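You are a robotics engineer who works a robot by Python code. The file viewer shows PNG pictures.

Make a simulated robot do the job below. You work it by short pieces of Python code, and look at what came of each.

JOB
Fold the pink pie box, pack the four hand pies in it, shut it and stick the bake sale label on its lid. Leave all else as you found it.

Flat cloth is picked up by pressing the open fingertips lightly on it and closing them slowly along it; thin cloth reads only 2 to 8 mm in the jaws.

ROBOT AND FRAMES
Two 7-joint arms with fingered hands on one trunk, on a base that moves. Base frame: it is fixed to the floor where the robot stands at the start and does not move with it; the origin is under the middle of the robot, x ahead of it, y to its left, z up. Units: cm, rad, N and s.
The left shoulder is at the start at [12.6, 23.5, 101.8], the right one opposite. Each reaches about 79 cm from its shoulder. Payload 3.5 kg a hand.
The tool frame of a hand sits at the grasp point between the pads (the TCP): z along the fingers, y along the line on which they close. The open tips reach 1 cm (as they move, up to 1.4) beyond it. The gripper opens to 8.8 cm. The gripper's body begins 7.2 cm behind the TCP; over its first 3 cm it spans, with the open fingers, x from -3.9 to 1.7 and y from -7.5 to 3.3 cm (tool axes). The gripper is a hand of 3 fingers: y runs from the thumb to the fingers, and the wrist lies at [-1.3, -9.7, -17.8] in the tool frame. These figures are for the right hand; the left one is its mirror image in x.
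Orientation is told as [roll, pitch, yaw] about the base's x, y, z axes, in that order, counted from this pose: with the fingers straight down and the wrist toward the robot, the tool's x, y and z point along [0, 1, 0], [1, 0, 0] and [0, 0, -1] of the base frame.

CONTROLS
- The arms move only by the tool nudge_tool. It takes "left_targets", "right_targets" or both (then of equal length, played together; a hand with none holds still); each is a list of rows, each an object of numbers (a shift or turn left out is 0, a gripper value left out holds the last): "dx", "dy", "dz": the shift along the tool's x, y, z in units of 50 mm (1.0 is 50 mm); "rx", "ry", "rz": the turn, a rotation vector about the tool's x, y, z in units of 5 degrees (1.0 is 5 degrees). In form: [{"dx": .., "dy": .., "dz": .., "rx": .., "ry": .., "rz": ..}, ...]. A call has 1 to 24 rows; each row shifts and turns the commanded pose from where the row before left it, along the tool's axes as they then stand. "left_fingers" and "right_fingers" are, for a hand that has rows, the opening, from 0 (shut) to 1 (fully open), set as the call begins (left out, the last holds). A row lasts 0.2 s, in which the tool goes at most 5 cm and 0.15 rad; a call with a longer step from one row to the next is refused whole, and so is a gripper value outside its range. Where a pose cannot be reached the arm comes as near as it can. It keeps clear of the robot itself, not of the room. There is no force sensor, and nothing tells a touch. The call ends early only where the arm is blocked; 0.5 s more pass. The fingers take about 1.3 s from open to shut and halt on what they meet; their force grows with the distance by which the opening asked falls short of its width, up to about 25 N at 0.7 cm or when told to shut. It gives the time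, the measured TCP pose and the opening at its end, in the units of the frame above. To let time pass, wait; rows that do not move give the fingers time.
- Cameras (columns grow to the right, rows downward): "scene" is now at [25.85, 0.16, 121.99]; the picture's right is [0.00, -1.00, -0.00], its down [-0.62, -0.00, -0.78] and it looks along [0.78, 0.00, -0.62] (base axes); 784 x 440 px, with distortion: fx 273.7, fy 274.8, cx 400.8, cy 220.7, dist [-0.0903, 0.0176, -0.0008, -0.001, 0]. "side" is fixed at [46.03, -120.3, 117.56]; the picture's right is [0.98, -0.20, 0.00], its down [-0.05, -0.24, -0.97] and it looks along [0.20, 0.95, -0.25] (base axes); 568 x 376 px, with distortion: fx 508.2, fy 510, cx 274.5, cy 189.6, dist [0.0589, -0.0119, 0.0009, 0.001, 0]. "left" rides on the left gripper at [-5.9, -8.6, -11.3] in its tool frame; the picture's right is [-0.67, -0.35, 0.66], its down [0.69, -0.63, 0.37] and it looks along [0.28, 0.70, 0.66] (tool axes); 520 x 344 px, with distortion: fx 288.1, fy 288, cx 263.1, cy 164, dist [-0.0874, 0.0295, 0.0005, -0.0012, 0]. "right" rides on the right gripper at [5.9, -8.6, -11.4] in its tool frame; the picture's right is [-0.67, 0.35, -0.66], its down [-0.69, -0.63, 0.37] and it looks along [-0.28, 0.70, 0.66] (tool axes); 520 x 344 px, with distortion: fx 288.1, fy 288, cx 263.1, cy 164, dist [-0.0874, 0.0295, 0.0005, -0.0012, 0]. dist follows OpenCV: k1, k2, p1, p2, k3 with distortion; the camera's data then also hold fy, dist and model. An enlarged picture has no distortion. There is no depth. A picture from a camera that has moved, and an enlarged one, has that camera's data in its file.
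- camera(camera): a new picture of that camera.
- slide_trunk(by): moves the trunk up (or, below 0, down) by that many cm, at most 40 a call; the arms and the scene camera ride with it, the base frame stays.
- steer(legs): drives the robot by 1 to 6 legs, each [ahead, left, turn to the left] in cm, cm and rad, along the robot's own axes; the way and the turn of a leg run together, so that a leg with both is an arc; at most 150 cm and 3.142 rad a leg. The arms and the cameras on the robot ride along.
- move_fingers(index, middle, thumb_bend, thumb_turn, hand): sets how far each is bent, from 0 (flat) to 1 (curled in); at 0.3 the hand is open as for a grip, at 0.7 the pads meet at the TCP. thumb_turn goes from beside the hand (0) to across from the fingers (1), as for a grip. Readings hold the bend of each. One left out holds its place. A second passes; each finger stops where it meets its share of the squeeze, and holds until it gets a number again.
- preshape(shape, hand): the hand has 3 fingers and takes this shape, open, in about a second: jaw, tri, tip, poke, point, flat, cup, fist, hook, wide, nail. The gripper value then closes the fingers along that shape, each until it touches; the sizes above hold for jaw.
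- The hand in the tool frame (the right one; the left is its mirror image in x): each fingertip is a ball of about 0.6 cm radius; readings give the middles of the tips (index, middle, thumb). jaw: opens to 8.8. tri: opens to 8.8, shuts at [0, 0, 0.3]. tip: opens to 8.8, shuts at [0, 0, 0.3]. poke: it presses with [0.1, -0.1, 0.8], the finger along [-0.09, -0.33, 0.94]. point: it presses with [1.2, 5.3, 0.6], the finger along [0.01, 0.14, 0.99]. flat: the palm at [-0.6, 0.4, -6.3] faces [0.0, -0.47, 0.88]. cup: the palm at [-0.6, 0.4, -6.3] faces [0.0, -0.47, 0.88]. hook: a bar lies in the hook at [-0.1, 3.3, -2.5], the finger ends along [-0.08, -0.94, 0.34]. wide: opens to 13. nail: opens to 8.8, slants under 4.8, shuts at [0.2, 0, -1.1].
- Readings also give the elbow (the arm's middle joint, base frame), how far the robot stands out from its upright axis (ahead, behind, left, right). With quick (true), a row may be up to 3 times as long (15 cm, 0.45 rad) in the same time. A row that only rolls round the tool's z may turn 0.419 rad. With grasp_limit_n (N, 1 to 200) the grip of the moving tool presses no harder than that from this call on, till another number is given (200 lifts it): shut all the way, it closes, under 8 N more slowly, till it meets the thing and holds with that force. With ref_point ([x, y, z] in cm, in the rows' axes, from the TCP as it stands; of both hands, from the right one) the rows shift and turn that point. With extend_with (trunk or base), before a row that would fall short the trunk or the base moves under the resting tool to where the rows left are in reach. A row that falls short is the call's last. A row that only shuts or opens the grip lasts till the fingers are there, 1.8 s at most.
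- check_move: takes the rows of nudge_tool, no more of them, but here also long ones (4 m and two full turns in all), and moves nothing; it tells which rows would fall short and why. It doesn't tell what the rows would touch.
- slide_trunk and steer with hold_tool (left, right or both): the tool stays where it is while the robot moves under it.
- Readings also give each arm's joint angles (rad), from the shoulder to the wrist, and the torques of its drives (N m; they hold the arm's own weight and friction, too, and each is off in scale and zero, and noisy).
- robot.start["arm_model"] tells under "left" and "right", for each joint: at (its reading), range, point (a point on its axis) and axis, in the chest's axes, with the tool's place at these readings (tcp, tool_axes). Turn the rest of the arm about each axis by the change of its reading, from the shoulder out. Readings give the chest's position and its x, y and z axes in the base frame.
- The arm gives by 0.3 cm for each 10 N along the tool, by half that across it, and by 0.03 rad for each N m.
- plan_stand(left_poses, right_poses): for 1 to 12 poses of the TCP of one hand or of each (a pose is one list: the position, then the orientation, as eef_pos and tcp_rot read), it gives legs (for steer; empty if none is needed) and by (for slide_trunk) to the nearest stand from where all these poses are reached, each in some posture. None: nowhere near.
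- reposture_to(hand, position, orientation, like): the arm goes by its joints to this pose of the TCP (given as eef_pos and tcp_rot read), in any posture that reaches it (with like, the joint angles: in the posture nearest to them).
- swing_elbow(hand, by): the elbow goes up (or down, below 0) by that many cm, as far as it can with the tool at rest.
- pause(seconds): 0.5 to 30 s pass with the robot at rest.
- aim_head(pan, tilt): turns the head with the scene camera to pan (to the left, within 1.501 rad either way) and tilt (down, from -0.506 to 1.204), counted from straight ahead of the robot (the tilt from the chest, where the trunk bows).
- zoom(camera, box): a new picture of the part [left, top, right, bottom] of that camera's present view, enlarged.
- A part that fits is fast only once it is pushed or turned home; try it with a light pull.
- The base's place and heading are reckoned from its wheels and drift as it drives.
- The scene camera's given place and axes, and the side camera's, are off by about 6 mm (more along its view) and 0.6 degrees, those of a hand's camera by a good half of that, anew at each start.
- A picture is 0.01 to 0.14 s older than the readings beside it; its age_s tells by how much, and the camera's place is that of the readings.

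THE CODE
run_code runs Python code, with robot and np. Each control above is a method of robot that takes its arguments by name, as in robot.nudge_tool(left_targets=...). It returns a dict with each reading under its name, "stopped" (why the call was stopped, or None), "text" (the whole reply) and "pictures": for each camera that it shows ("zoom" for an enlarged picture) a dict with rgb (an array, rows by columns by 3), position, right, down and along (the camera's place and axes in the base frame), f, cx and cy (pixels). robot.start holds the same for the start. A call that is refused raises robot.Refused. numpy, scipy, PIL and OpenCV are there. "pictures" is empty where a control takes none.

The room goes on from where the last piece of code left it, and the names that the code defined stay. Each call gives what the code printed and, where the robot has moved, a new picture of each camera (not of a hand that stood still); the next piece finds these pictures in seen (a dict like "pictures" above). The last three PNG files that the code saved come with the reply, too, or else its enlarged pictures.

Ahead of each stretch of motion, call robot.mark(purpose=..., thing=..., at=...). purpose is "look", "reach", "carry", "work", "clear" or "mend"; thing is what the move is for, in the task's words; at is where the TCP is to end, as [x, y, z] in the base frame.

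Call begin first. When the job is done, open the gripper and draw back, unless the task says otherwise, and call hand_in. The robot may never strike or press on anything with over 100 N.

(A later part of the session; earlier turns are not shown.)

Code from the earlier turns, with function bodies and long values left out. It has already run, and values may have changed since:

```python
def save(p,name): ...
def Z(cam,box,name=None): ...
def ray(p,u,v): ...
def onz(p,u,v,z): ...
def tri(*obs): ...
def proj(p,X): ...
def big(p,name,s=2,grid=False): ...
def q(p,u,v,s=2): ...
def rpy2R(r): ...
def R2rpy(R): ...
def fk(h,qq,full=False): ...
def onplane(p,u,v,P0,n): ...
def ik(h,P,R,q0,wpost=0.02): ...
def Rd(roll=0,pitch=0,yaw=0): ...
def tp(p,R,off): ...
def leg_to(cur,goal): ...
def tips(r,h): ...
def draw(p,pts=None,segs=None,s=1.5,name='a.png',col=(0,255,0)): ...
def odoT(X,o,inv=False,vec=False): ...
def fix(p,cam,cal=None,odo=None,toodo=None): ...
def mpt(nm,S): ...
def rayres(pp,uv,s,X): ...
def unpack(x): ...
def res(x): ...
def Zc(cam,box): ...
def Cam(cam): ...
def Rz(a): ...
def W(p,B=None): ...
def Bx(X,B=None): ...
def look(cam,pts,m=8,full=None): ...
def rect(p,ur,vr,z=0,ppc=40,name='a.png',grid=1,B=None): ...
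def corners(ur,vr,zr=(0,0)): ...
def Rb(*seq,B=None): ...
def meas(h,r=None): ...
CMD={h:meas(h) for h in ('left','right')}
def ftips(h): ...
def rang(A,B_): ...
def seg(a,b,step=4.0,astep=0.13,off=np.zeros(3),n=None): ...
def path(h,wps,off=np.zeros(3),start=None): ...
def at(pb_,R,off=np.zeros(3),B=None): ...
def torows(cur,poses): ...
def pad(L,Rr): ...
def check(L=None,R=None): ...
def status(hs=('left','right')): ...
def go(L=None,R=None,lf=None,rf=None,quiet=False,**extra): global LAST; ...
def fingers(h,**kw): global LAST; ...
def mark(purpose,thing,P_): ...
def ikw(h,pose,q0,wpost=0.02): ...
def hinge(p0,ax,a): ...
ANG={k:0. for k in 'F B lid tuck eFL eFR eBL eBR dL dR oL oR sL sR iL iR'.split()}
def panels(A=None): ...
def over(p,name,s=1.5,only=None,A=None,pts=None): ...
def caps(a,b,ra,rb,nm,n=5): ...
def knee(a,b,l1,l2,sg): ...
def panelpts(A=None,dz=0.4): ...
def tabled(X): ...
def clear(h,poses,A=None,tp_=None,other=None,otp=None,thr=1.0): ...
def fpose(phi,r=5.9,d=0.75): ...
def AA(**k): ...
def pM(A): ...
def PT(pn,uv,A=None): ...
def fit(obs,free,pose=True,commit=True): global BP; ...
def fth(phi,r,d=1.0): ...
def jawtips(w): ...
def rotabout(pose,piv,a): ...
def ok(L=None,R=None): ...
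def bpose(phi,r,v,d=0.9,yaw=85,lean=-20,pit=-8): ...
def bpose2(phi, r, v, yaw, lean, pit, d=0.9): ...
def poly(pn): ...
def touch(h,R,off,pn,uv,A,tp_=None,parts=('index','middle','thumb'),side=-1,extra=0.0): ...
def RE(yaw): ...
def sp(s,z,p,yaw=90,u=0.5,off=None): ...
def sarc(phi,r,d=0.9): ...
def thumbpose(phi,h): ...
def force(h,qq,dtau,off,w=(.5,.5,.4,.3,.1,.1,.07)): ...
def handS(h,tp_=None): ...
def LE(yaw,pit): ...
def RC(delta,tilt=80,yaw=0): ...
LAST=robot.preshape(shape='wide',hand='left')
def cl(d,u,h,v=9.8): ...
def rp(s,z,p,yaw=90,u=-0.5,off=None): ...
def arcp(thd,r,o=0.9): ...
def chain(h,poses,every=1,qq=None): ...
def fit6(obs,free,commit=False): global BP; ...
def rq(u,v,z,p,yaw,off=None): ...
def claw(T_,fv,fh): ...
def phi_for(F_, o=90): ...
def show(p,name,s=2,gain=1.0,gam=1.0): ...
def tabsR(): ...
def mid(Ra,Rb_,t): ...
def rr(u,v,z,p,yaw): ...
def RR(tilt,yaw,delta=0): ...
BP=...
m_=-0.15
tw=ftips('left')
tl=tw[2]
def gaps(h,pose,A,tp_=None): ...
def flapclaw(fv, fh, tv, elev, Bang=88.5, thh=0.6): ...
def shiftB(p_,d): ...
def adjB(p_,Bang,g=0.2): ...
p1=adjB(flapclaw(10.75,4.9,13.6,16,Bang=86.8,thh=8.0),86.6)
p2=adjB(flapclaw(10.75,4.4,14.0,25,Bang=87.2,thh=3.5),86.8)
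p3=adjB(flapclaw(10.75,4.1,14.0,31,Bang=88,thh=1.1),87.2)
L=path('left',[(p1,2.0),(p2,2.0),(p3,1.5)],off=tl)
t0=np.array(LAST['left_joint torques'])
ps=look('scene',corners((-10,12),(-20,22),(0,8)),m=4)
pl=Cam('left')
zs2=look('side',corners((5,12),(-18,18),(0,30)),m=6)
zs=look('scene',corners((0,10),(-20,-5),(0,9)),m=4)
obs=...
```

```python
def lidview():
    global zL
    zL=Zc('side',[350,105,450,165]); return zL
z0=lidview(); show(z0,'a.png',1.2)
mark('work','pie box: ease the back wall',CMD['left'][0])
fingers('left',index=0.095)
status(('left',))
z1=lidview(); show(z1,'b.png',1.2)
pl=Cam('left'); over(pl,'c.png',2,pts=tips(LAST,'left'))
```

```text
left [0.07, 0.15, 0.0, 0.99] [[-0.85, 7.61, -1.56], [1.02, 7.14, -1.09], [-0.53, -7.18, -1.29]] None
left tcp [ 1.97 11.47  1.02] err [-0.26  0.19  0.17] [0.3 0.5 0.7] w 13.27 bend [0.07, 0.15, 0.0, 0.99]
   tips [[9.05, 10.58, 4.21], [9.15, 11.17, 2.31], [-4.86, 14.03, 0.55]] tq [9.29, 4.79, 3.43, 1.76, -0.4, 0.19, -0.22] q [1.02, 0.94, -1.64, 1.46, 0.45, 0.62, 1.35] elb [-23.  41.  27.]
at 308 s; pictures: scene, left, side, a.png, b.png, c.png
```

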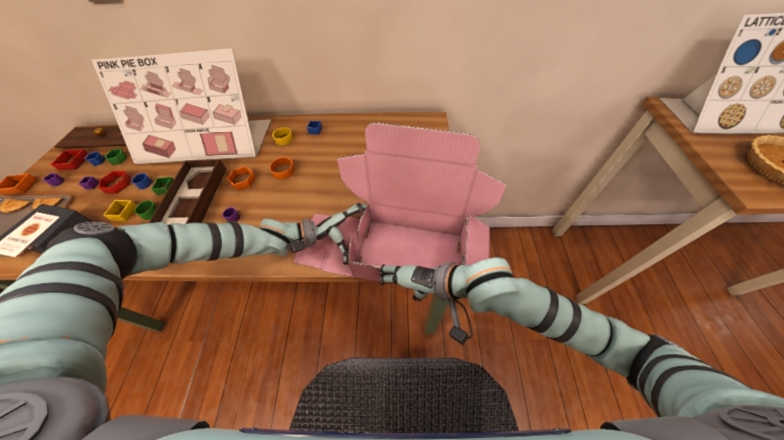

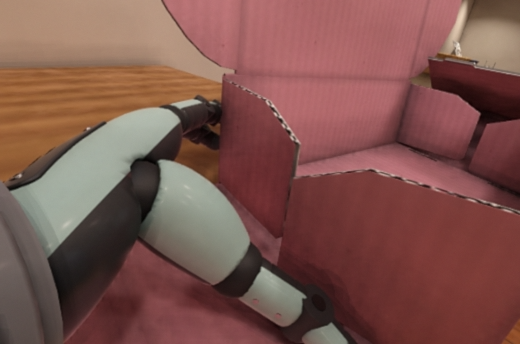

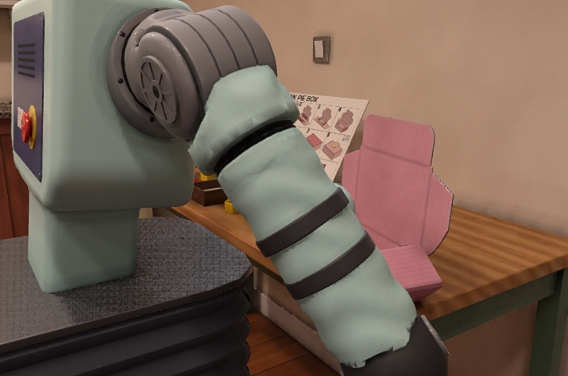

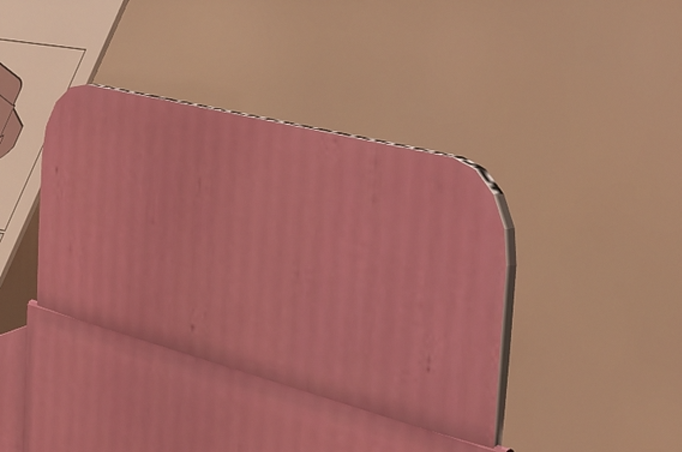

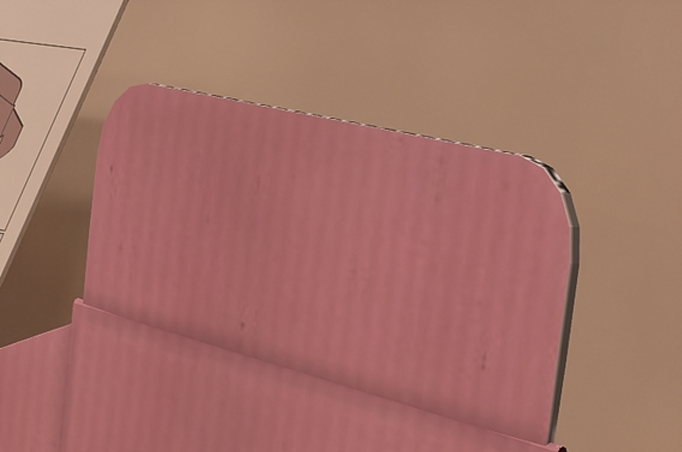

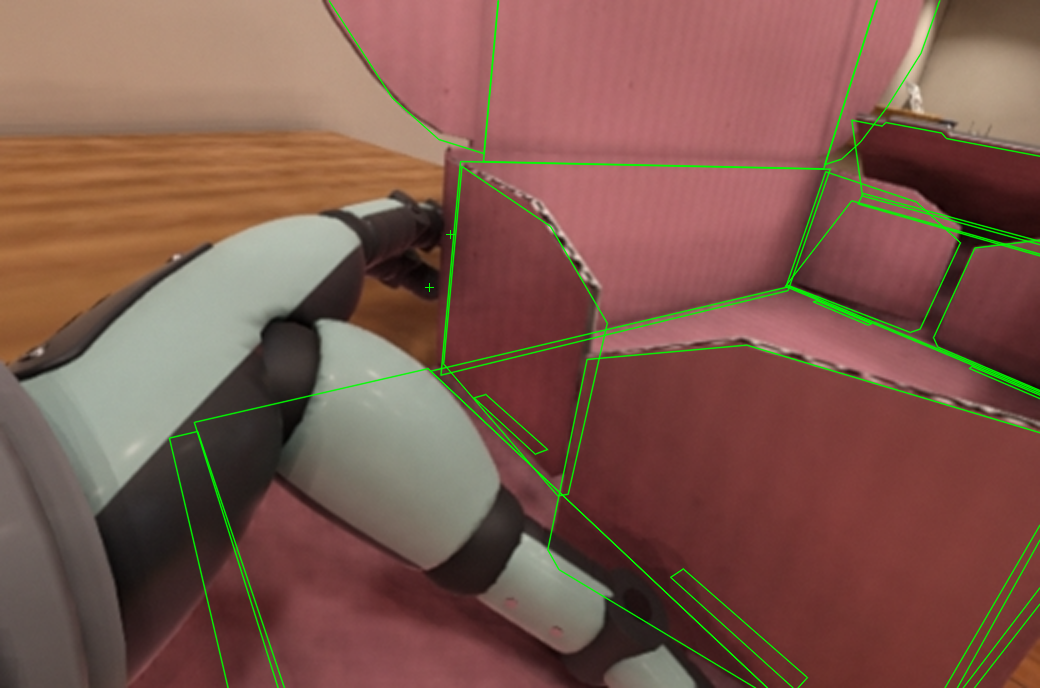

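```python
go(L=seg(CMD['left'],shiftB(CMD['left'],[0,0,-0.5]),n=2))
print(force('left',np.array(LAST['left_joint angles']),np.array(LAST['left_joint torques'])-t0,tl))
z1=lidview(); show(z1,'b.png',1.2)
pl=Cam('left'); over(pl,'c.png',2,pts=tips(LAST,'left'))
```

```text
t 308.9
left tcp [ 2.17 11.48  0.69] err [-0.07  0.19  0.34] [0.3 0.9 0.4] w 13.22 bend [0.07, 0.15, 0.0, 0.98]
   tips [[9.17, 10.45, 3.94], [9.35, 11.14, 1.94], [-4.79, 13.99, 0.6]] tq [7.28, 4.4, 0.3, 1.74, -1.06, -0.65, -0.43] q [1.03, 0.93, -1.65, 1.44, 0.44, 0.63, 1.36] elb [-22.  40.  27.]
right tcp [-10.01   0.43   4.16] err [ 0.01  0.05 -0.01] [-0.2 -0.1  0.2] w 6.31 bend [0.42, 0.42, 0.41, 0.99]
   tips [[-9.75, 4.14, 4.86], [-8.33, 3.77, 4.98], [-10.78, -2.97, 2.78]] tq [4.45, 1.33, 3.85, 3.98, -0.27, 0.41, 0.03] q [0.4, 0.62, -0.88, 2.22, 0.84, -1.01, 0.32] elb [-19. -42.  13.]
(array([3.521, 1.144, 7.958]), array([ 1.18, -0.14, -0.41,  0.02, -0.11, -0.01,  0.01]))
at 309 s; pictures: scene, left, side, b.png, c.png
```

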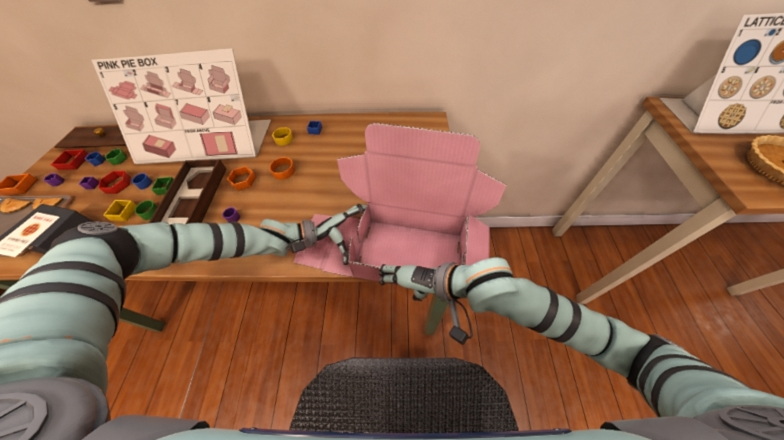

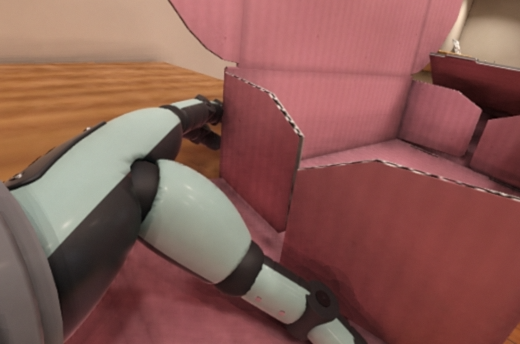

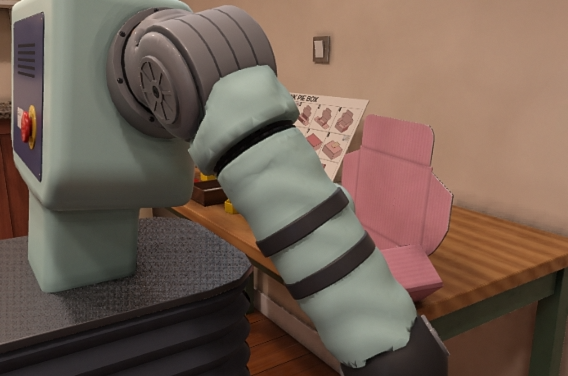

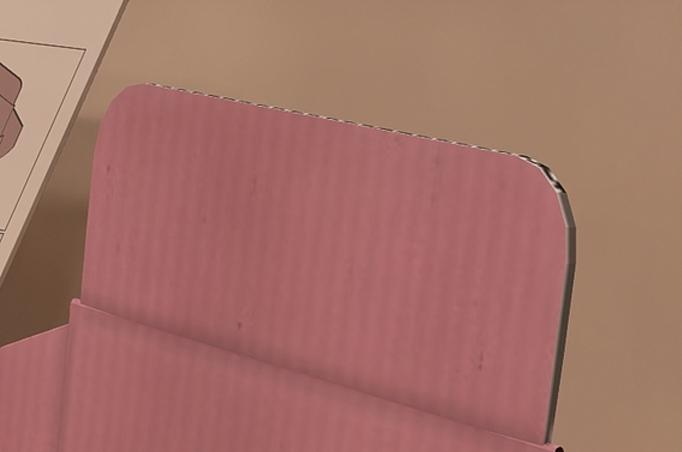

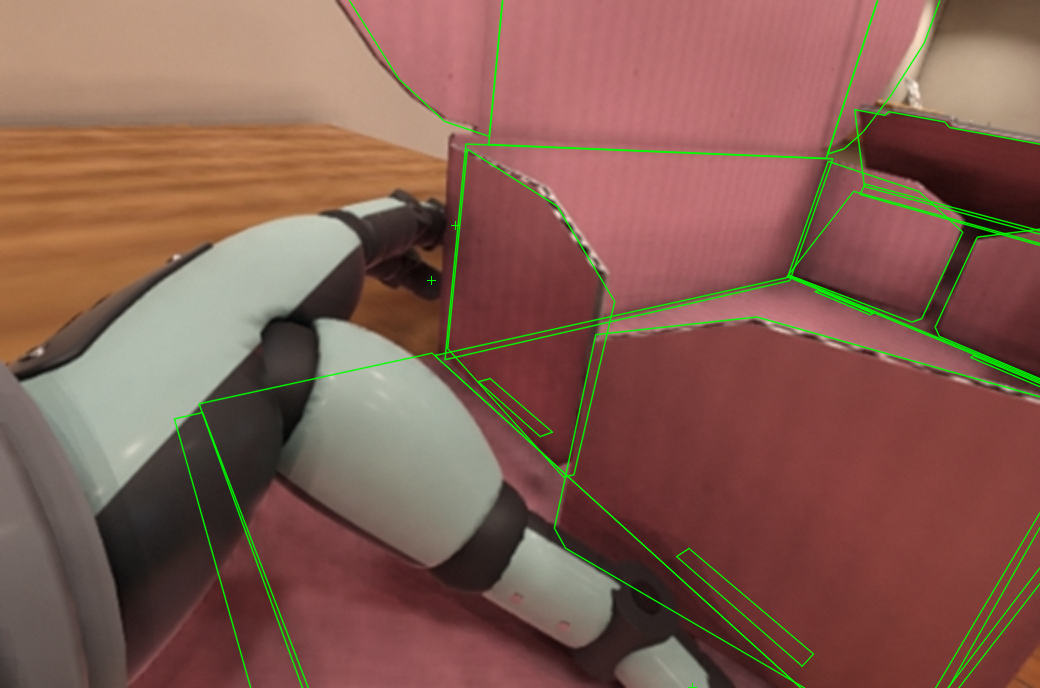

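```python
ANG.update(B=87.0,lid=0.0)
def sim_roll(h,poses,tps,sd='R',o0=45,s0=30,i0=68,vb=True):
    g=-1 if sd=='R' else 1; out=[]
    if not isinstance(tps,list): tps=[tps]*len(poses)
    for k,(p_,tp_) in enumerate(zip(poses,tps)):
        S,rad,nm=handS(h,tp_); X=Bx(p_[0]+S@p_[1].T); nm=np.array(nm); m=(np.abs(X[:,0])<7.8)
        def pen(pn,A,sel,lo,hi):
            M=pM(A)[pn]; x=(X[sel]-M[:3,3])@M[:3,:3]; 
            if len(x)==0: return -9,None
            y=g*x[:,1]; dy=np.maximum(0,np.maximum(lo-y,y-hi)); r=rad[sel]
            hit=dy<r; 
            if not hit.any(): return -9,None
            p=np.where(hit&(x[:,2]<1.5),x[:,2]+np.sqrt(np.maximum(r*r-dy*dy,0))+0.3,-9); j=p.argmax(); return p[j],(nm[sel][j],round(y[j]-lo,1))
        o=o0; w1=w2=None
        while o<95:
            p,w=pen('o'+sd,AA(**{'o'+sd:o}),m&(nm=='thumb'),11.82,18.95)
            if p<=0: break
            w1=w; o+=0.5
        d=0
        mk=lambda o,d: AA(**{'o'+sd:o,'s'+sd:s0+d*0.57,'i'+sd:i0+d*0.43})
        while s0+i0+d<185:
            p,w=pen('i'+sd,mk(o,d),m&(nm!='thumb'),19.62,26.8)
            if p<=0: break
            w2=w; d+=1
        A=mk(o,d); out.append(A); gp={a:b for a,b in gaps(h,p_,A,tp_).items() if b<1.0}
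        T_=Bx(p_[0]+np.array(tp_)@p_[1].T)
        if vb: print(k,'th',T_[2].round(1),'fi',T_[1].round(1),'o',o,w1,'phi',s0+i0+d,w2,gp)
    return out
ANG['F']=82
tj=jawtips(6.35); print(tj, ftips('right'))
tj=ftips('right'); fr=tj[:2].mean(0); th=tj[2]; tmid=tj[1]
u_=-1.2
Ra=CMD['right'][1]
wp=[(at([-12.3,-1.5,5.2],Rb('y',-20,'z',80)),2.5),(at([-11.8,-13,7.2],Rb('y',-40,'z',88)),4.0),(at([-8.5,-17.2,7.9],Rb('y',-52,'z',90)),3.5),(rp(-6.4,4.6,56,90,u_-2.5,th),3.0),(rp(-5.4,4.0,57,90,u_,th),2.0)]
R1=path('right',wp)
for p_ in R1: print(Bx(p_[0]+tj@p_[1].T).round(1).tolist(),gaps('right',p_,ANG,tj))
ok(R=R1); qq=chain('right',R1,2)
R2=path('right',[(rp(-3.4,5.3,56,90,u_,th),1.2),(rp(-0.9,5.7,52,90,u_,th),1.2),(rp(-0.85,5.5,28,90,u_,th),2.0),(rp(-0.85,4.5,3,90,u_,th),2.0)],off=th,start=R1[-1])
As=sim_roll('right',R2,tj); chain('right',R2,2,qq)
```

```text
[[ 0.51   3.739  0.571]
 [-0.87   3.739  0.521]
 [ 0.    -3.781  0.421]] [[ 0.59  3.71  0.46]
 [-0.88  3.71  0.34]
 [-0.02 -3.74  0.24]]
[[-11.0, 3.1, 5.5], [-9.6, 2.8, 5.6], [-11.8, -3.9, 3.2]] {'middle/F': 0.4}
[[-12.2, 2.2, 6.0], [-10.8, 1.9, 6.1], [-12.9, -4.9, 3.7]] {}
[[-12.3, -1.8, 7.1], [-10.8, -2.0, 7.2], [-12.5, -8.5, 4.0]] {}
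[[-12.3, -5.8, 8.2], [-10.8, -6.0, 8.3], [-12.2, -12.2, 4.3]] {}
[[-12.3, -9.8, 9.2], [-10.8, -10.0, 9.3], [-11.9, -15.7, 4.6]] {}
[[-10.7, -12.2, 9.9], [-9.2, -12.3, 10.0], [-10.2, -17.5, 4.7]] {}
[[-9.1, -14.6, 10.5], [-7.6, -14.6, 10.6], [-8.5, -19.3, 4.8]] {}
[[-6.7, -14.2, 10.6], [-5.2, -14.3, 10.7], [-6.1, -18.8, 4.7]] {'thumb/iR': 1.25}
[[-4.3, -13.9, 10.7], [-2.8, -14.0, 10.7], [-3.7, -18.2, 4.6]] {'thumb/iR': 0.81}
[[-3.1, -13.4, 10.4], [-1.6, -13.5, 10.5], [-2.5, -17.7, 4.3]] {'thumb/sR': 0.48, 'thumb/iR': 0.98, 'index/iR': 1.3, 'middle/iR': 1.41}
[[-1.8, -13.0, 10.1], [-0.3, -13.1, 10.2], [-1.2, -17.2, 4.0]] {'thumb/oR': 0.35, 'index/iR': 0.81, 'middle/iR': 0.93, 'thumb/iR': 1.23}
check n=11: every row is in reach
0 [ 0.38  0.67 -0.89  2.25  0.86 -0.97  0.28] 0.0 0.0
2 [ 0.34  0.95 -0.9   2.32  1.   -0.56 -0.02] 0.0 0.0
4 [-0.06  0.97 -0.45  2.2   2.22 -0.72 -1.24] 0.0 0.0
6 [-0.1   0.87 -0.27  1.94  2.7  -1.13 -1.43] 0.0 0.0
8 [ 0.06  0.8  -0.3   1.76  2.78 -1.23 -1.42] 0.0 0.0
10 [ 0.14  0.75 -0.32  1.65  2.8  -1.26 -1.42] 0.0 0.0
0 th [ -1.2 -16.6   4.4] fi [ -0.3 -12.4  10.6] o 51.5 (np.str_('thumb'), np.float64(6.5)) phi 98 None {'thumb/oR': 0.34}
1 th [ -1.2 -15.9   4.9] fi [ -0.3 -11.7  11. ] o 59.0 (np.str_('thumb'), np.float64(6.4)) phi 98 None {'thumb/oR': 0.37}
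2 th [ -1.2 -15.2   5.3] fi [ -0.3 -11.   11.4] o 66.0 (np.str_('thumb'), np.float64(6.4)) phi 98 None {'thumb/oR': 0.36, 'thumb/sR': 0.85}
3 th [ -1.2 -14.4   5.4] fi [ -0.3 -10.   11.5] o 45 None phi 98 None {'thumb/iR': -0.36}
4 th [ -1.2 -13.6   5.6] fi [-0.3 -9.  11.5] o 45 None phi 98 None {'thumb/iR': -0.51}
5 th [ -1.2 -12.7   5.7] fi [-0.3 -8.1 11.5] o 45 None phi 98 None {'thumb/iR': -0.26, 'thumb/eFR': 0.42}
6 th [ -1.2 -12.7   5.7] fi [-0.3 -7.5 10.9] o 45 None phi 98 None {'thumb/iR': -0.3, 'thumb/eFR': 0.41}
7 th [ -1.2 -12.7   5.6] fi [-0.3 -6.9 10.3] o 45 None phi 98 None {'thumb/iR': -0.26, 'thumb/eFR': 0.41}
8 th [ -1.2 -12.7   5.5] fi [-0.3 -6.5  9.6] o 45 None phi 98 None {'thumb/iR': -0.29, 'thumb/eFR': 0.4}
9 th [ -1.2 -12.7   5.5] fi [-0.3 -6.   8.9] o 45 None phi 98 None {'thumb/iR': -0.33, 'thumb/eFR': 0.38}
10 th [ -1.2 -12.7   5.3] fi [-0.3 -5.7  7.9] o 45 None phi 98 None {'thumb/iR': -0.58, 'thumb/eFR': 0.37}
11 th [ -1.2 -12.7   5. ] fi [-0.3 -5.5  6.9] o 45 None phi 98 None {'thumb/iR': -0.53, 'thumb/eFR': 0.38}
12 th [ -1.2 -12.7   4.8] fi [-0.3 -5.3  5.8] o 45 None phi 98 None {'thumb/iR': -0.38, 'thumb/eFR': 0.38}
13 th [ -1.2 -12.7   4.5] fi [-0.3 -5.2  4.8] o 45 None phi 98 None {'thumb/iR': -0.6, 'thumb/eFR': 0.39}
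0 [ 0.15  0.75 -0.33  1.67  2.78 -1.23 -1.41] 0.0 0.0
2 [ 0.17  0.75 -0.35  1.72  2.73 -1.17 -1.39] 0.0 0.0
4 [ 0.2   0.76 -0.39  1.76  2.63 -1.08 -1.35] 0.0 0.0
6 [ 0.26  0.82 -0.47  1.84  2.47 -0.94 -1.24] 0.0 0.0
8 [ 0.39  0.94 -0.61  1.93  2.2  -0.8  -1.  ] 0.0 0.0
10 [ 0.55  1.   -0.77  1.99  1.89 -0.78 -0.63] 0.0 0.0
12 [ 0.7   0.99 -0.89  2.01  1.65 -0.92 -0.27] 0.0 0.0
13 [ 0.77  0.96 -0.95  2.    1.59 -1.02 -0.12] 0.0 0.0
at 309 s; pictures: scene, side
```

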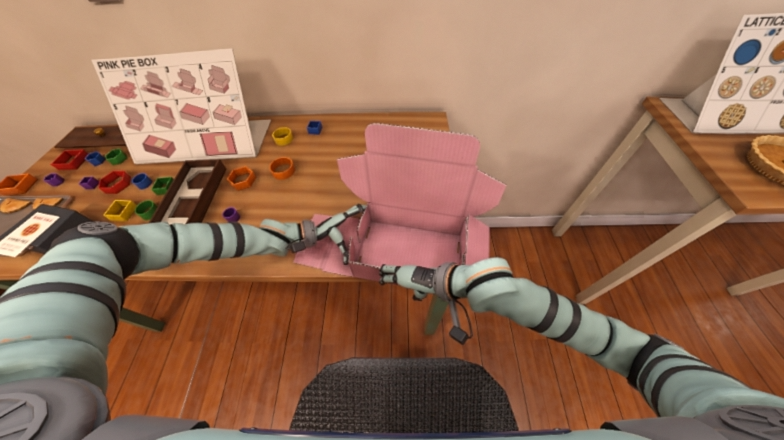

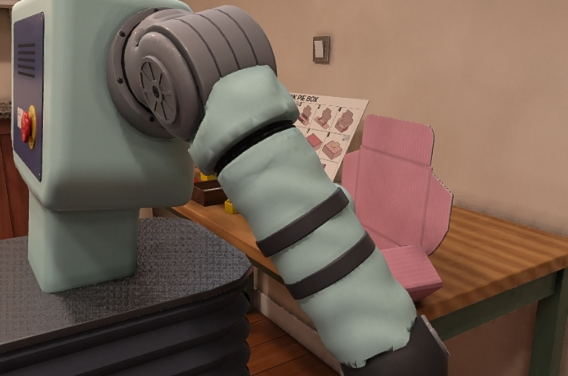

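```python
def sim_roll(h,poses,tps,sd='R',o0=45,s0=30,i0=68,vb=True,ostart=None,dstart=0):
    g=-1 if sd=='R' else 1; out=[]
    if not isinstance(tps,list): tps=[tps]*len(poses)
    o=o0 if ostart is None else ostart; d=dstart
    for k,(p_,tp_) in enumerate(zip(poses,tps)):
        S,rad,nm=handS(h,tp_); X=Bx(p_[0]+S@p_[1].T); nm=np.array(nm); m=(np.abs(X[:,0])<7.8)
        def pen(pn,A,sel,lo,hi):
            M=pM(A)[pn]; x=(X[sel]-M[:3,3])@M[:3,:3]
            if len(x)==0: return -9,None
            y=g*x[:,1]; dy=np.maximum(0,np.maximum(lo-y,y-hi)); r=rad[sel]; hit=dy<r
            if not hit.any(): return -9,None
            p=np.where(hit&(x[:,2]<2.5),x[:,2]+np.sqrt(np.maximum(r*r-dy*dy,0))+0.3,-9); j=p.argmax(); return p[j],(str(nm[sel][j]),round(float(y[j]-lo),1))
        o=max(o0,o-3); w1=w2=None
        while o<95:
            p,w=pen('o'+sd,AA(**{'o'+sd:o}),m&(nm=='thumb'),11.82,18.95)
            if p<=0: break
            w1=w; o+=0.5
        d=max(0,d-6)
        mk=lambda o,d: AA(**{'o'+sd:o,'s'+sd:s0+d*0.57,'i'+sd:i0+d*0.43})
        while s0+i0+d<185:
            p,w=pen('i'+sd,mk(o,d),m&(nm!='thumb'),19.62,26.8)
            if p<=0: break
            w2=w; d+=1
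        A=mk(o,d); out.append(A); gp={a:b for a,b in gaps(h,p_,A,tp_).items() if b<1.0}
        T_=Bx(p_[0]+np.array(tp_)@p_[1].T)
        if vb: print(k,'th',T_[2].round(1),'fi',T_[1].round(1),'o',o,w1,'phi',s0+i0+d,w2,gp)
    return out
R2=path('right',[(rp(-3.4,5.3,56,90,u_,th),1.2),(rp(-1.0,5.7,50,90,u_,th),1.2)],off=th,start=R1[-1])
As=sim_roll('right',R2,tj)
mark('reach','pie box: right wall',R1[-1][0])
go(R=R1,quiet=True)
mark('work','pie box: raise the right wall',R2[-1][0])
go(R=R2)
ANG.update(As[-1]); ANG.update(eBR=88,eFR=89)
ps=look('scene',corners((-10,12),(-20,22),(0,8)),m=4); over(ps,'a.png',1.5,pts=tips(LAST,'right'))
pl=Cam('left'); over(pl,'b.png',2,pts=tips(LAST,'right'))
zs2=look('side',corners((-9,9),(-14,-3),(0,10)),m=6); over(zs2,'c.png',1.8,only=['F','B','iR','oR'],pts=tips(LAST,'right'))
```

```text
0 th [ -1.2 -16.6   4.4] fi [ -0.3 -12.4  10.6] o 51.5 ('thumb', 6.5) phi 98 None {'thumb/oR': 0.34}
1 th [ -1.2 -15.9   4.9] fi [ -0.3 -11.7  11. ] o 59.0 ('thumb', 6.4) phi 98 None {'thumb/oR': 0.37}
2 th [ -1.2 -15.2   5.3] fi [ -0.3 -11.   11.4] o 66.0 ('thumb', 6.4) phi 98 None {'thumb/oR': 0.36, 'thumb/sR': 0.85}
3 th [ -1.2 -14.4   5.4] fi [ -0.3 -10.   11.4] o 73.0 ('thumb', 6.1) phi 98 None {'thumb/oR': 0.34, 'thumb/sR': 0.89}
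4 th [ -1.2 -13.6   5.6] fi [-0.3 -9.  11.4] o 81.0 ('thumb', 5.9) phi 98 None {'thumb/oR': 0.35}
5 th [ -1.2 -12.8   5.7] fi [-0.3 -8.  11.3] o 89.0 ('thumb', 5.9) phi 98 None {'thumb/oR': 0.37}
t 313.9
left tcp [ 2.03 11.34  0.48] err [-0.2   0.05  0.13] [0.4 1.  0.3] w 13.2 bend [0.08, 0.15, 0.0, 0.97]
   tips [[9.0, 10.27, 3.59], [9.21, 10.99, 1.72], [-4.95, 13.78, 0.53]] tq [9.55, 5.64, 2.37, 0.24, -0.54, -0.3, -0.36] q [1.02, 0.92, -1.65, 1.44, 0.45, 0.63, 1.36] elb [-22.  40.  27.]
right tcp [ -1.34 -10.66   8.72] err [-0.12 -0.06  0.  ] [-0.3  0.1  0.1] w 6.19 bend [0.42, 0.42, 0.43, 0.99]
   tips [[-1.93, -7.91, 11.25], [-0.46, -8.0, 11.33], [-1.3, -12.99, 5.73]] tq [7.38, 4.92, 4.38, 1.77, 0.15, 0.7, 0.0] q [1.2, 1.19, -1.88, 1.84, 0.51, 0.93, 0.03] elb [ -8. -47.  35.]
at 314 s; pictures: scene, right, side, a.png, b.png, c.png
```

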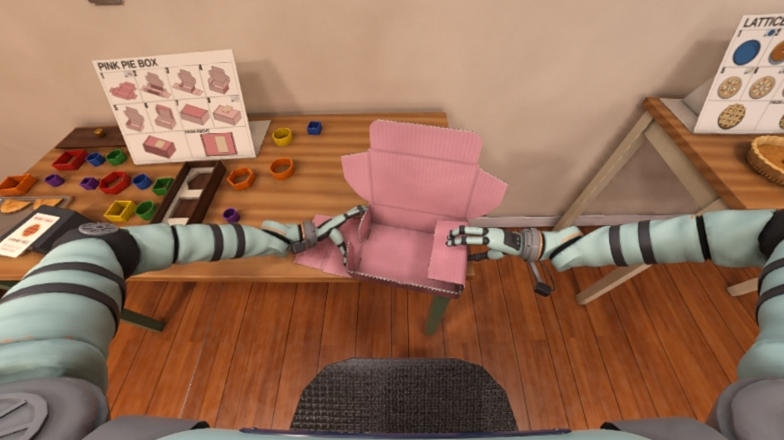

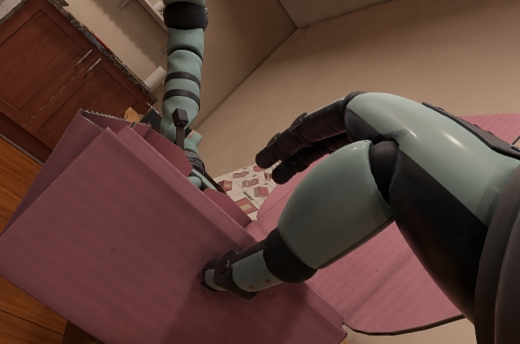

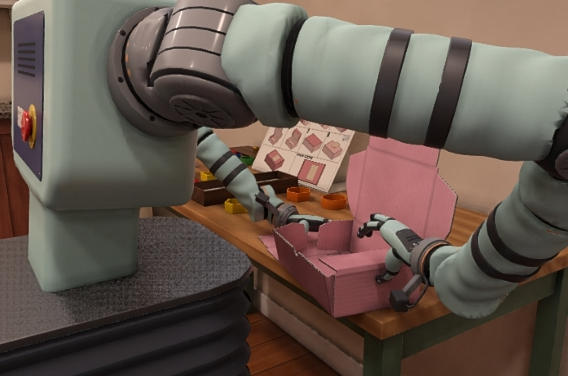

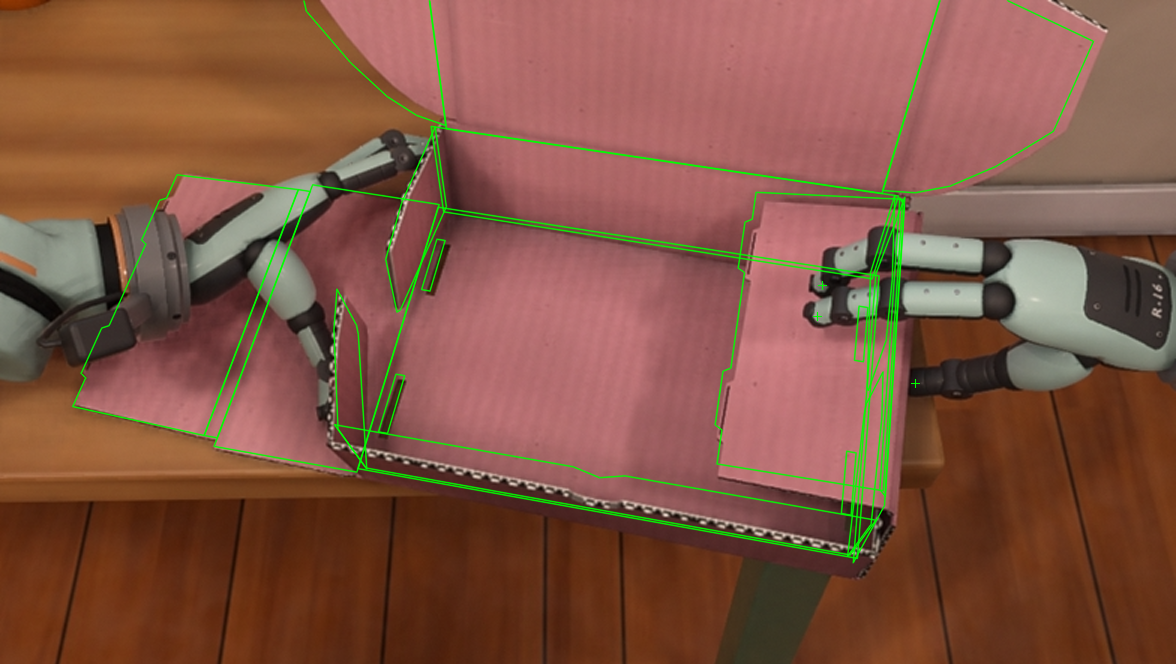

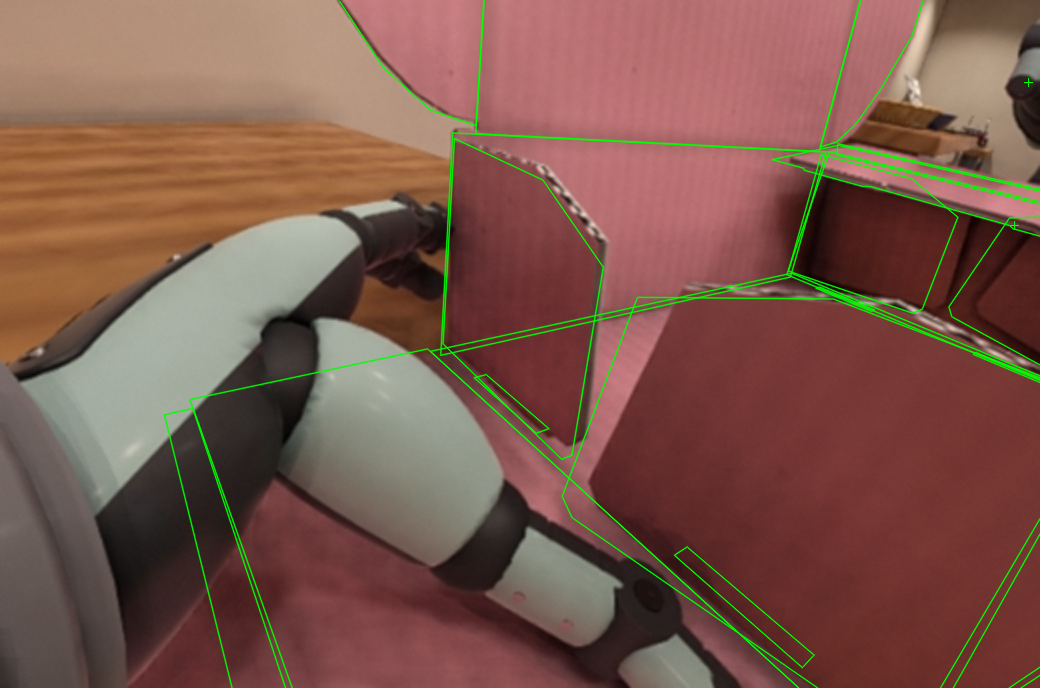

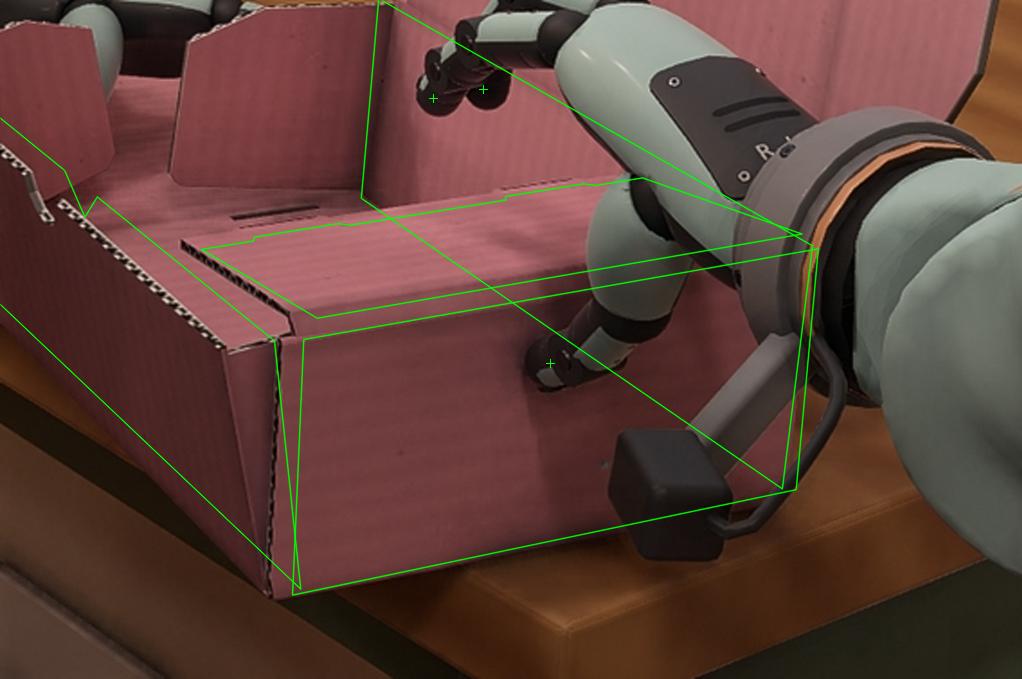

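```python
za=look('scene',corners((-9,9),(9,27),(0,3)),m=4); show(za,'a.png',1.4)
zb=look('scene',corners((-10,9),(-13,-3),(0,9)),m=4); show(zb,'b.png',1.6)
show(zs2,'c.png',1.8)
```

```text
at 314 s; pictures: a.png, b.png, c.png
```

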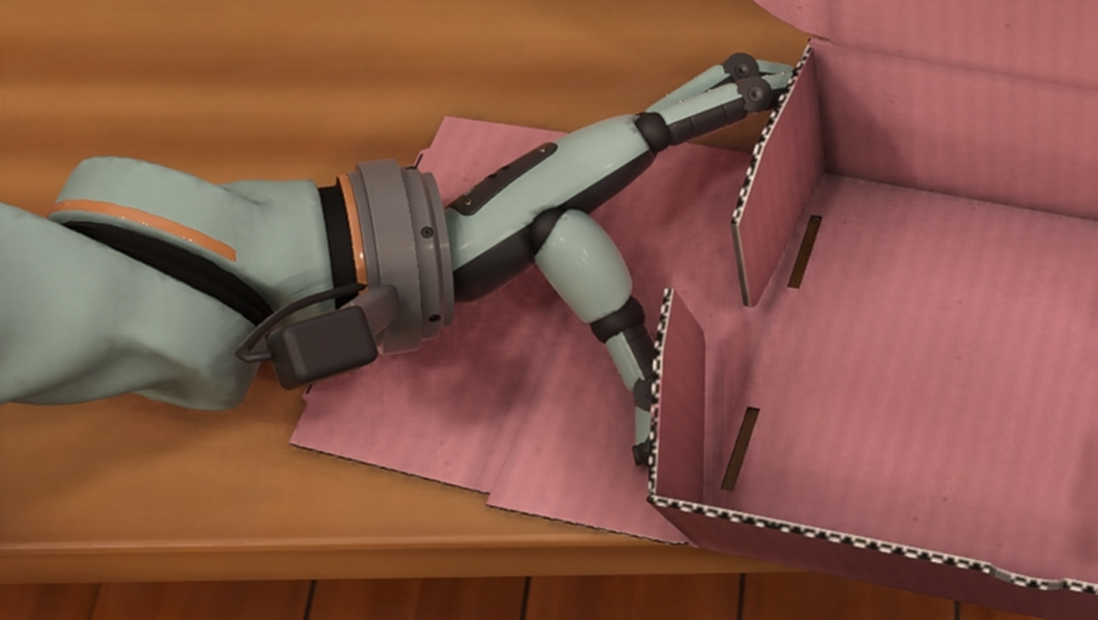

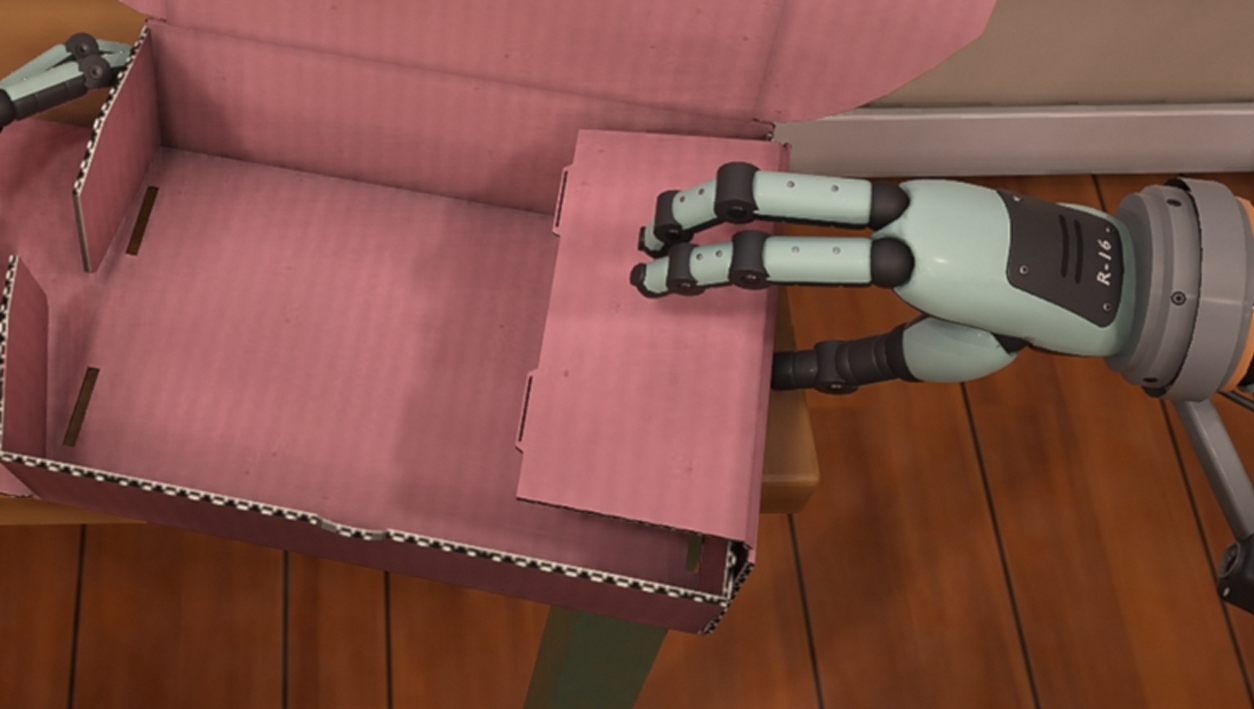

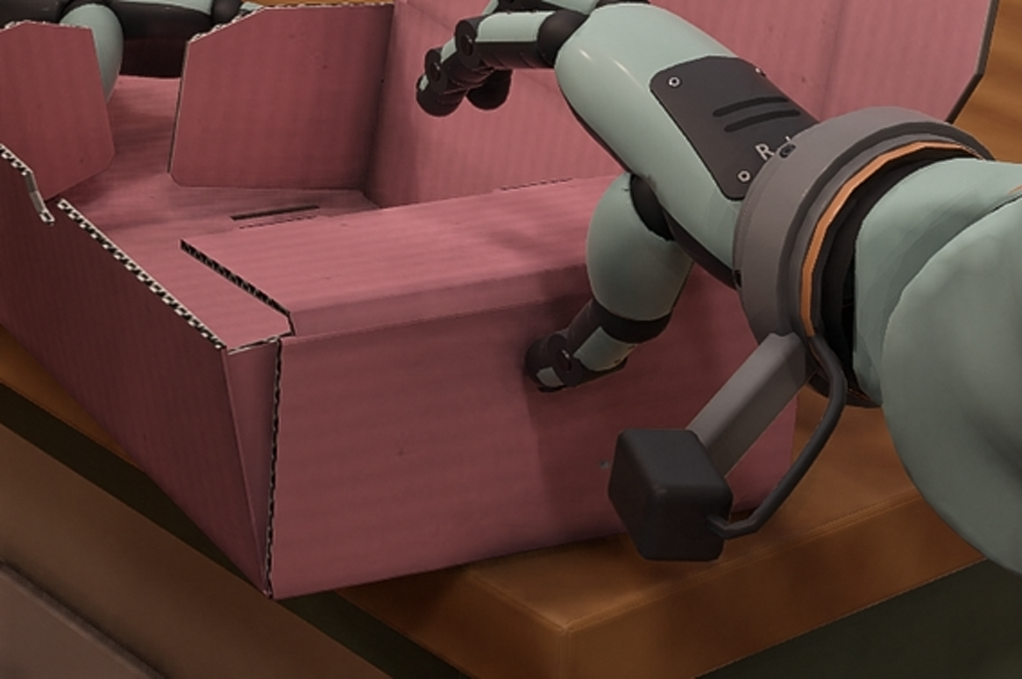

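```python
obs=[(za,1.4,[('base',(5.62,11.38),(809,215)),('base',(5.62,10.93),(822,217)),('base',(2.47,10.93),(799,289)),('base',(2.47,11.38),(787,287)),('base',(-2.47,11.38),(746,407)),('base',(-2.47,10.93),(759,409)),('base',(-5.62,10.93),(733,491)),('base',(-5.62,11.38),(721,489)),
  ('base',(-7.8,18.95),(487,505)),('base',(-7.08,26.5),(289,442)),('base',(7.08,26.5),(445,117)),('F',(-14.75,11.5,m_),(651,499)),('B',(14.72,11.5,m_),(811,41)),('eBL',(12.97,18.7,m_),(735,222)),('eFL',(-12.97,18.7,m_),(669,290))]),
 (zb,1.6,[('base',(-5.62,-10.93),(686,571)),('base',(-5.62,-11.38),(698,573)),('F',(-14.75,-11.5,m_),(728,601)),('B',(14.72,-11.5,m_),(771,124)),('iR',(7.08,-26.5,-0.3),(579,130)),('iR',(-7.08,-26.5,-0.3),(517,496)),('oR',(-7.8,-18.95,m_),(752,565)),('oR',(7.8,-18.95,m_),(788,147))]),
 (zs2,1.8,[('F',(-14.75,-11.5,m_),(225,350)),('oR',(-7.8,-18.95,m_),(279,338)),('oR',(-7.8,-11.82,m_),(270,596)),('iR',(-7.08,-26.5,-0.3),(181,239)),('iR',(-7.35,-19.62,m_),(289,313))])]
fit6(obs,['F','B','eFL','eBL','oR','iR','sR'],commit=False)
fit(obs,['F','B','eFL','eBL','oR','iR'],commit=True); status()
print(ftips('left'))
```

```text
pose in T [-11.78 -14.1    0.  ] rot -12.8 tilt u,v [0.  0.3] dz 0.2 {'F': 78.2, 'B': 82.3, 'eFL': 75.3, 'eBL': 85.0, 'oR': 88.0, 'iR': 59.3, 'sR': 40.0} res [0.06 0.03 0.01 0.01 0.06 0.04 0.03 0.01 0.02 0.06 0.03 0.03 0.04 0.01 0.04 0.06 0.04 0.   0.06 0.04 0.02 0.06 0.1  0.11 0.11 0.13 0.03 0.02]
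pose in T [-11.68 -14.07   0.  ] rot -12.8 {'F': 78.6, 'B': 81.9, 'eFL': 75.1, 'eBL': 85.0, 'oR': 88.2, 'iR': 68.0} res [0.06 0.03 0.02 0.01 0.06 0.04 0.03 0.   0.03 0.06 0.01 0.03 0.03 0.02 0.01 0.13 0.08 0.09 0.07 0.09 0.02 0.13 0.13 0.08 0.28 0.24 0.06 0.17]
left tcp [ 2.33 11.65  0.48] err [-0.2   0.05  0.13] [0.4 1.  0.3] w 13.2 bend [0.08, 0.15, 0.0, 0.97]
   tips [[9.32, 10.75, 3.59], [9.51, 11.47, 1.72], [-4.71, 13.93, 0.53]] tq [9.55, 5.64, 2.37, 0.24, -0.54, -0.3, -0.36] q [1.02, 0.92, -1.65, 1.44, 0.45, 0.63, 1.36] elb [-23.  40.  27.]
right tcp [ -0.53 -10.42   8.72] err [-0.12 -0.07  0.  ] [-0.3  0.1  0.1] w 6.19 bend [0.42, 0.42, 0.43, 0.99]
   tips [[-1.18, -7.69, 11.25], [0.29, -7.74, 11.33], [-0.42, -12.74, 5.73]] tq [7.38, 4.92, 4.38, 1.77, 0.15, 0.7, 0.0] q [1.2, 1.19, -1.88, 1.84, 0.51, 0.93, 0.03] elb [ -6. -47.  35.]
[[-0.93  7.51 -1.43]
 [ 1.02  7.14 -1.09]
 [-1.04 -7.19 -1.38]]
at 314 s; pictures: none, as the robot has not moved
```

```python
ANG.update(sR=40,iR=59)
tj=np.array([[0.58,3.1,0.5],[-0.88,3.1,0.4],[0,-3.2,0.3]]); fr=tj[:2].mean(0); th=tj[2]; tmid=tj[1]
u_=-0.6
R3=path('right',[(rp(-0.9,5.6,44,90,u_,th),2.0),(rp(-0.85,5.4,26,90,u_,th),2.0),(rp(-0.85,4.5,3,90,u_,th),2.0)],off=th)
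As=sim_roll('right',R3,tj,s0=40,i0=59,ostart=88); ok(R=R3)
mark('work','pie box: roll the right wall in',R3[-1][0])
go(L=seg(CMD['left'],shiftB(CMD['left'],[0,0,-0.3]),n=2),R=R3,rf=0.57)
ANG.update(As[-1]); print(force('left',np.array(LAST['left_joint angles']),np.array(LAST['left_joint torques'])-t0,tl))
ps=look('scene',corners((-10,12),(-20,22),(0,8)),m=4); over(ps,'a.png',1.5,pts=tips(LAST,'right'))
pl=Cam('left'); over(pl,'b.png',2,pts=tips(LAST,'right'))
zs2=look('side',corners((-9,9),(-14,-3),(0,10)),m=6); over(zs2,'c.png',1.8,only=['F','B','iR','oR'],pts=tips(LAST,'right'))
```

```text
0 th [ -0.6 -12.7   5.6] fi [ 0.3 -8.1  9.9] o 90.0 ('thumb', 5.8) phi 99 None {'thumb/oR': 0.37}
1 th [ -0.6 -12.7   5.5] fi [ 0.3 -7.7  9.3] o 90.0 ('thumb', 5.7) phi 99 None {'thumb/oR': 0.34}
2 th [ -0.6 -12.7   5.5] fi [ 0.3 -7.3  8.7] o 90.0 ('thumb', 5.6) phi 99 None {'thumb/oR': 0.32}
3 th [ -0.6 -12.7   5.4] fi [ 0.3 -7.   8.1] o 90.5 ('thumb', 5.6) phi 99 None {'thumb/oR': 0.35, 'index/iR': 0.81, 'middle/iR': 0.89}
4 th [ -0.6 -12.7   5.2] fi [ 0.3 -6.7  7.3] o 90.5 ('thumb', 5.3) phi 103 ('index', 4.6) {'thumb/oR': 0.36, 'index/iR': 0.39, 'middle/iR': 0.45}
5 th [ -0.6 -12.7   5. ] fi [ 0.3 -6.5  6.4] o 90.5 ('thumb', 5.1) phi 112 ('index', 4.8) {'thumb/oR': 0.35, 'index/iR': 0.4, 'middle/iR': 0.46, 'thumb/sR': 0.93}
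6 th [ -0.6 -12.7   4.7] fi [ 0.3 -6.4  5.6] o 90.5 ('thumb', 4.9) phi 120 ('index', 5.1) {'thumb/oR': 0.35, 'index/iR': 0.4, 'middle/iR': 0.47, 'thumb/sR': 0.75}
7 th [ -0.6 -12.7   4.5] fi [ 0.3 -6.4  4.7] o 90.5 ('thumb', 4.6) phi 127 ('index', 5.5) {'thumb/oR': 0.34, 'index/iR': 0.39, 'middle/iR': 0.45, 'thumb/sR': 0.6}
check n=8: every row is in reach
t 316.0
left tcp [ 2.3  11.8   0.39] err [-0.23  0.2   0.34] [0.1 1.1 0.4] w 13.14 bend [0.08, 0.15, 0.0, 0.96]
   tips [[9.23, 10.89, 3.49], [9.49, 11.63, 1.62], [-4.82, 14.01, 0.56]] tq [8.58, 5.17, 1.45, 0.24, -0.86, -0.66, -0.54] q [1.02, 0.92, -1.66, 1.42, 0.44, 0.64, 1.36] elb [-23.  40.  27.]
right tcp [-0.67 -9.39  5.15] err [-0.07  0.1   0.18] [ 0.  -0.5  0.2] w 4.87 bend [0.49, 0.47, 0.48, 1.0]
   tips [[-1.2, -6.44, 4.96], [0.27, -6.26, 5.04], [-0.62, -12.44, 4.84]] tq [6.65, 1.92, 2.92, 0.24, 0.02, -0.23, -0.12] q [1.7, 1.02, -2.15, 2.05, 0.95, -0.09, 0.47] elb [ -2. -40.  44.]
(array([-0.289,  0.382,  7.484]), array([ 1.09, -0.46, -0.41, -0.24, -0.15,  0.1 , -0.03]))
at 316 s; pictures: scene, right, side, a.png, b.png, c.png
```

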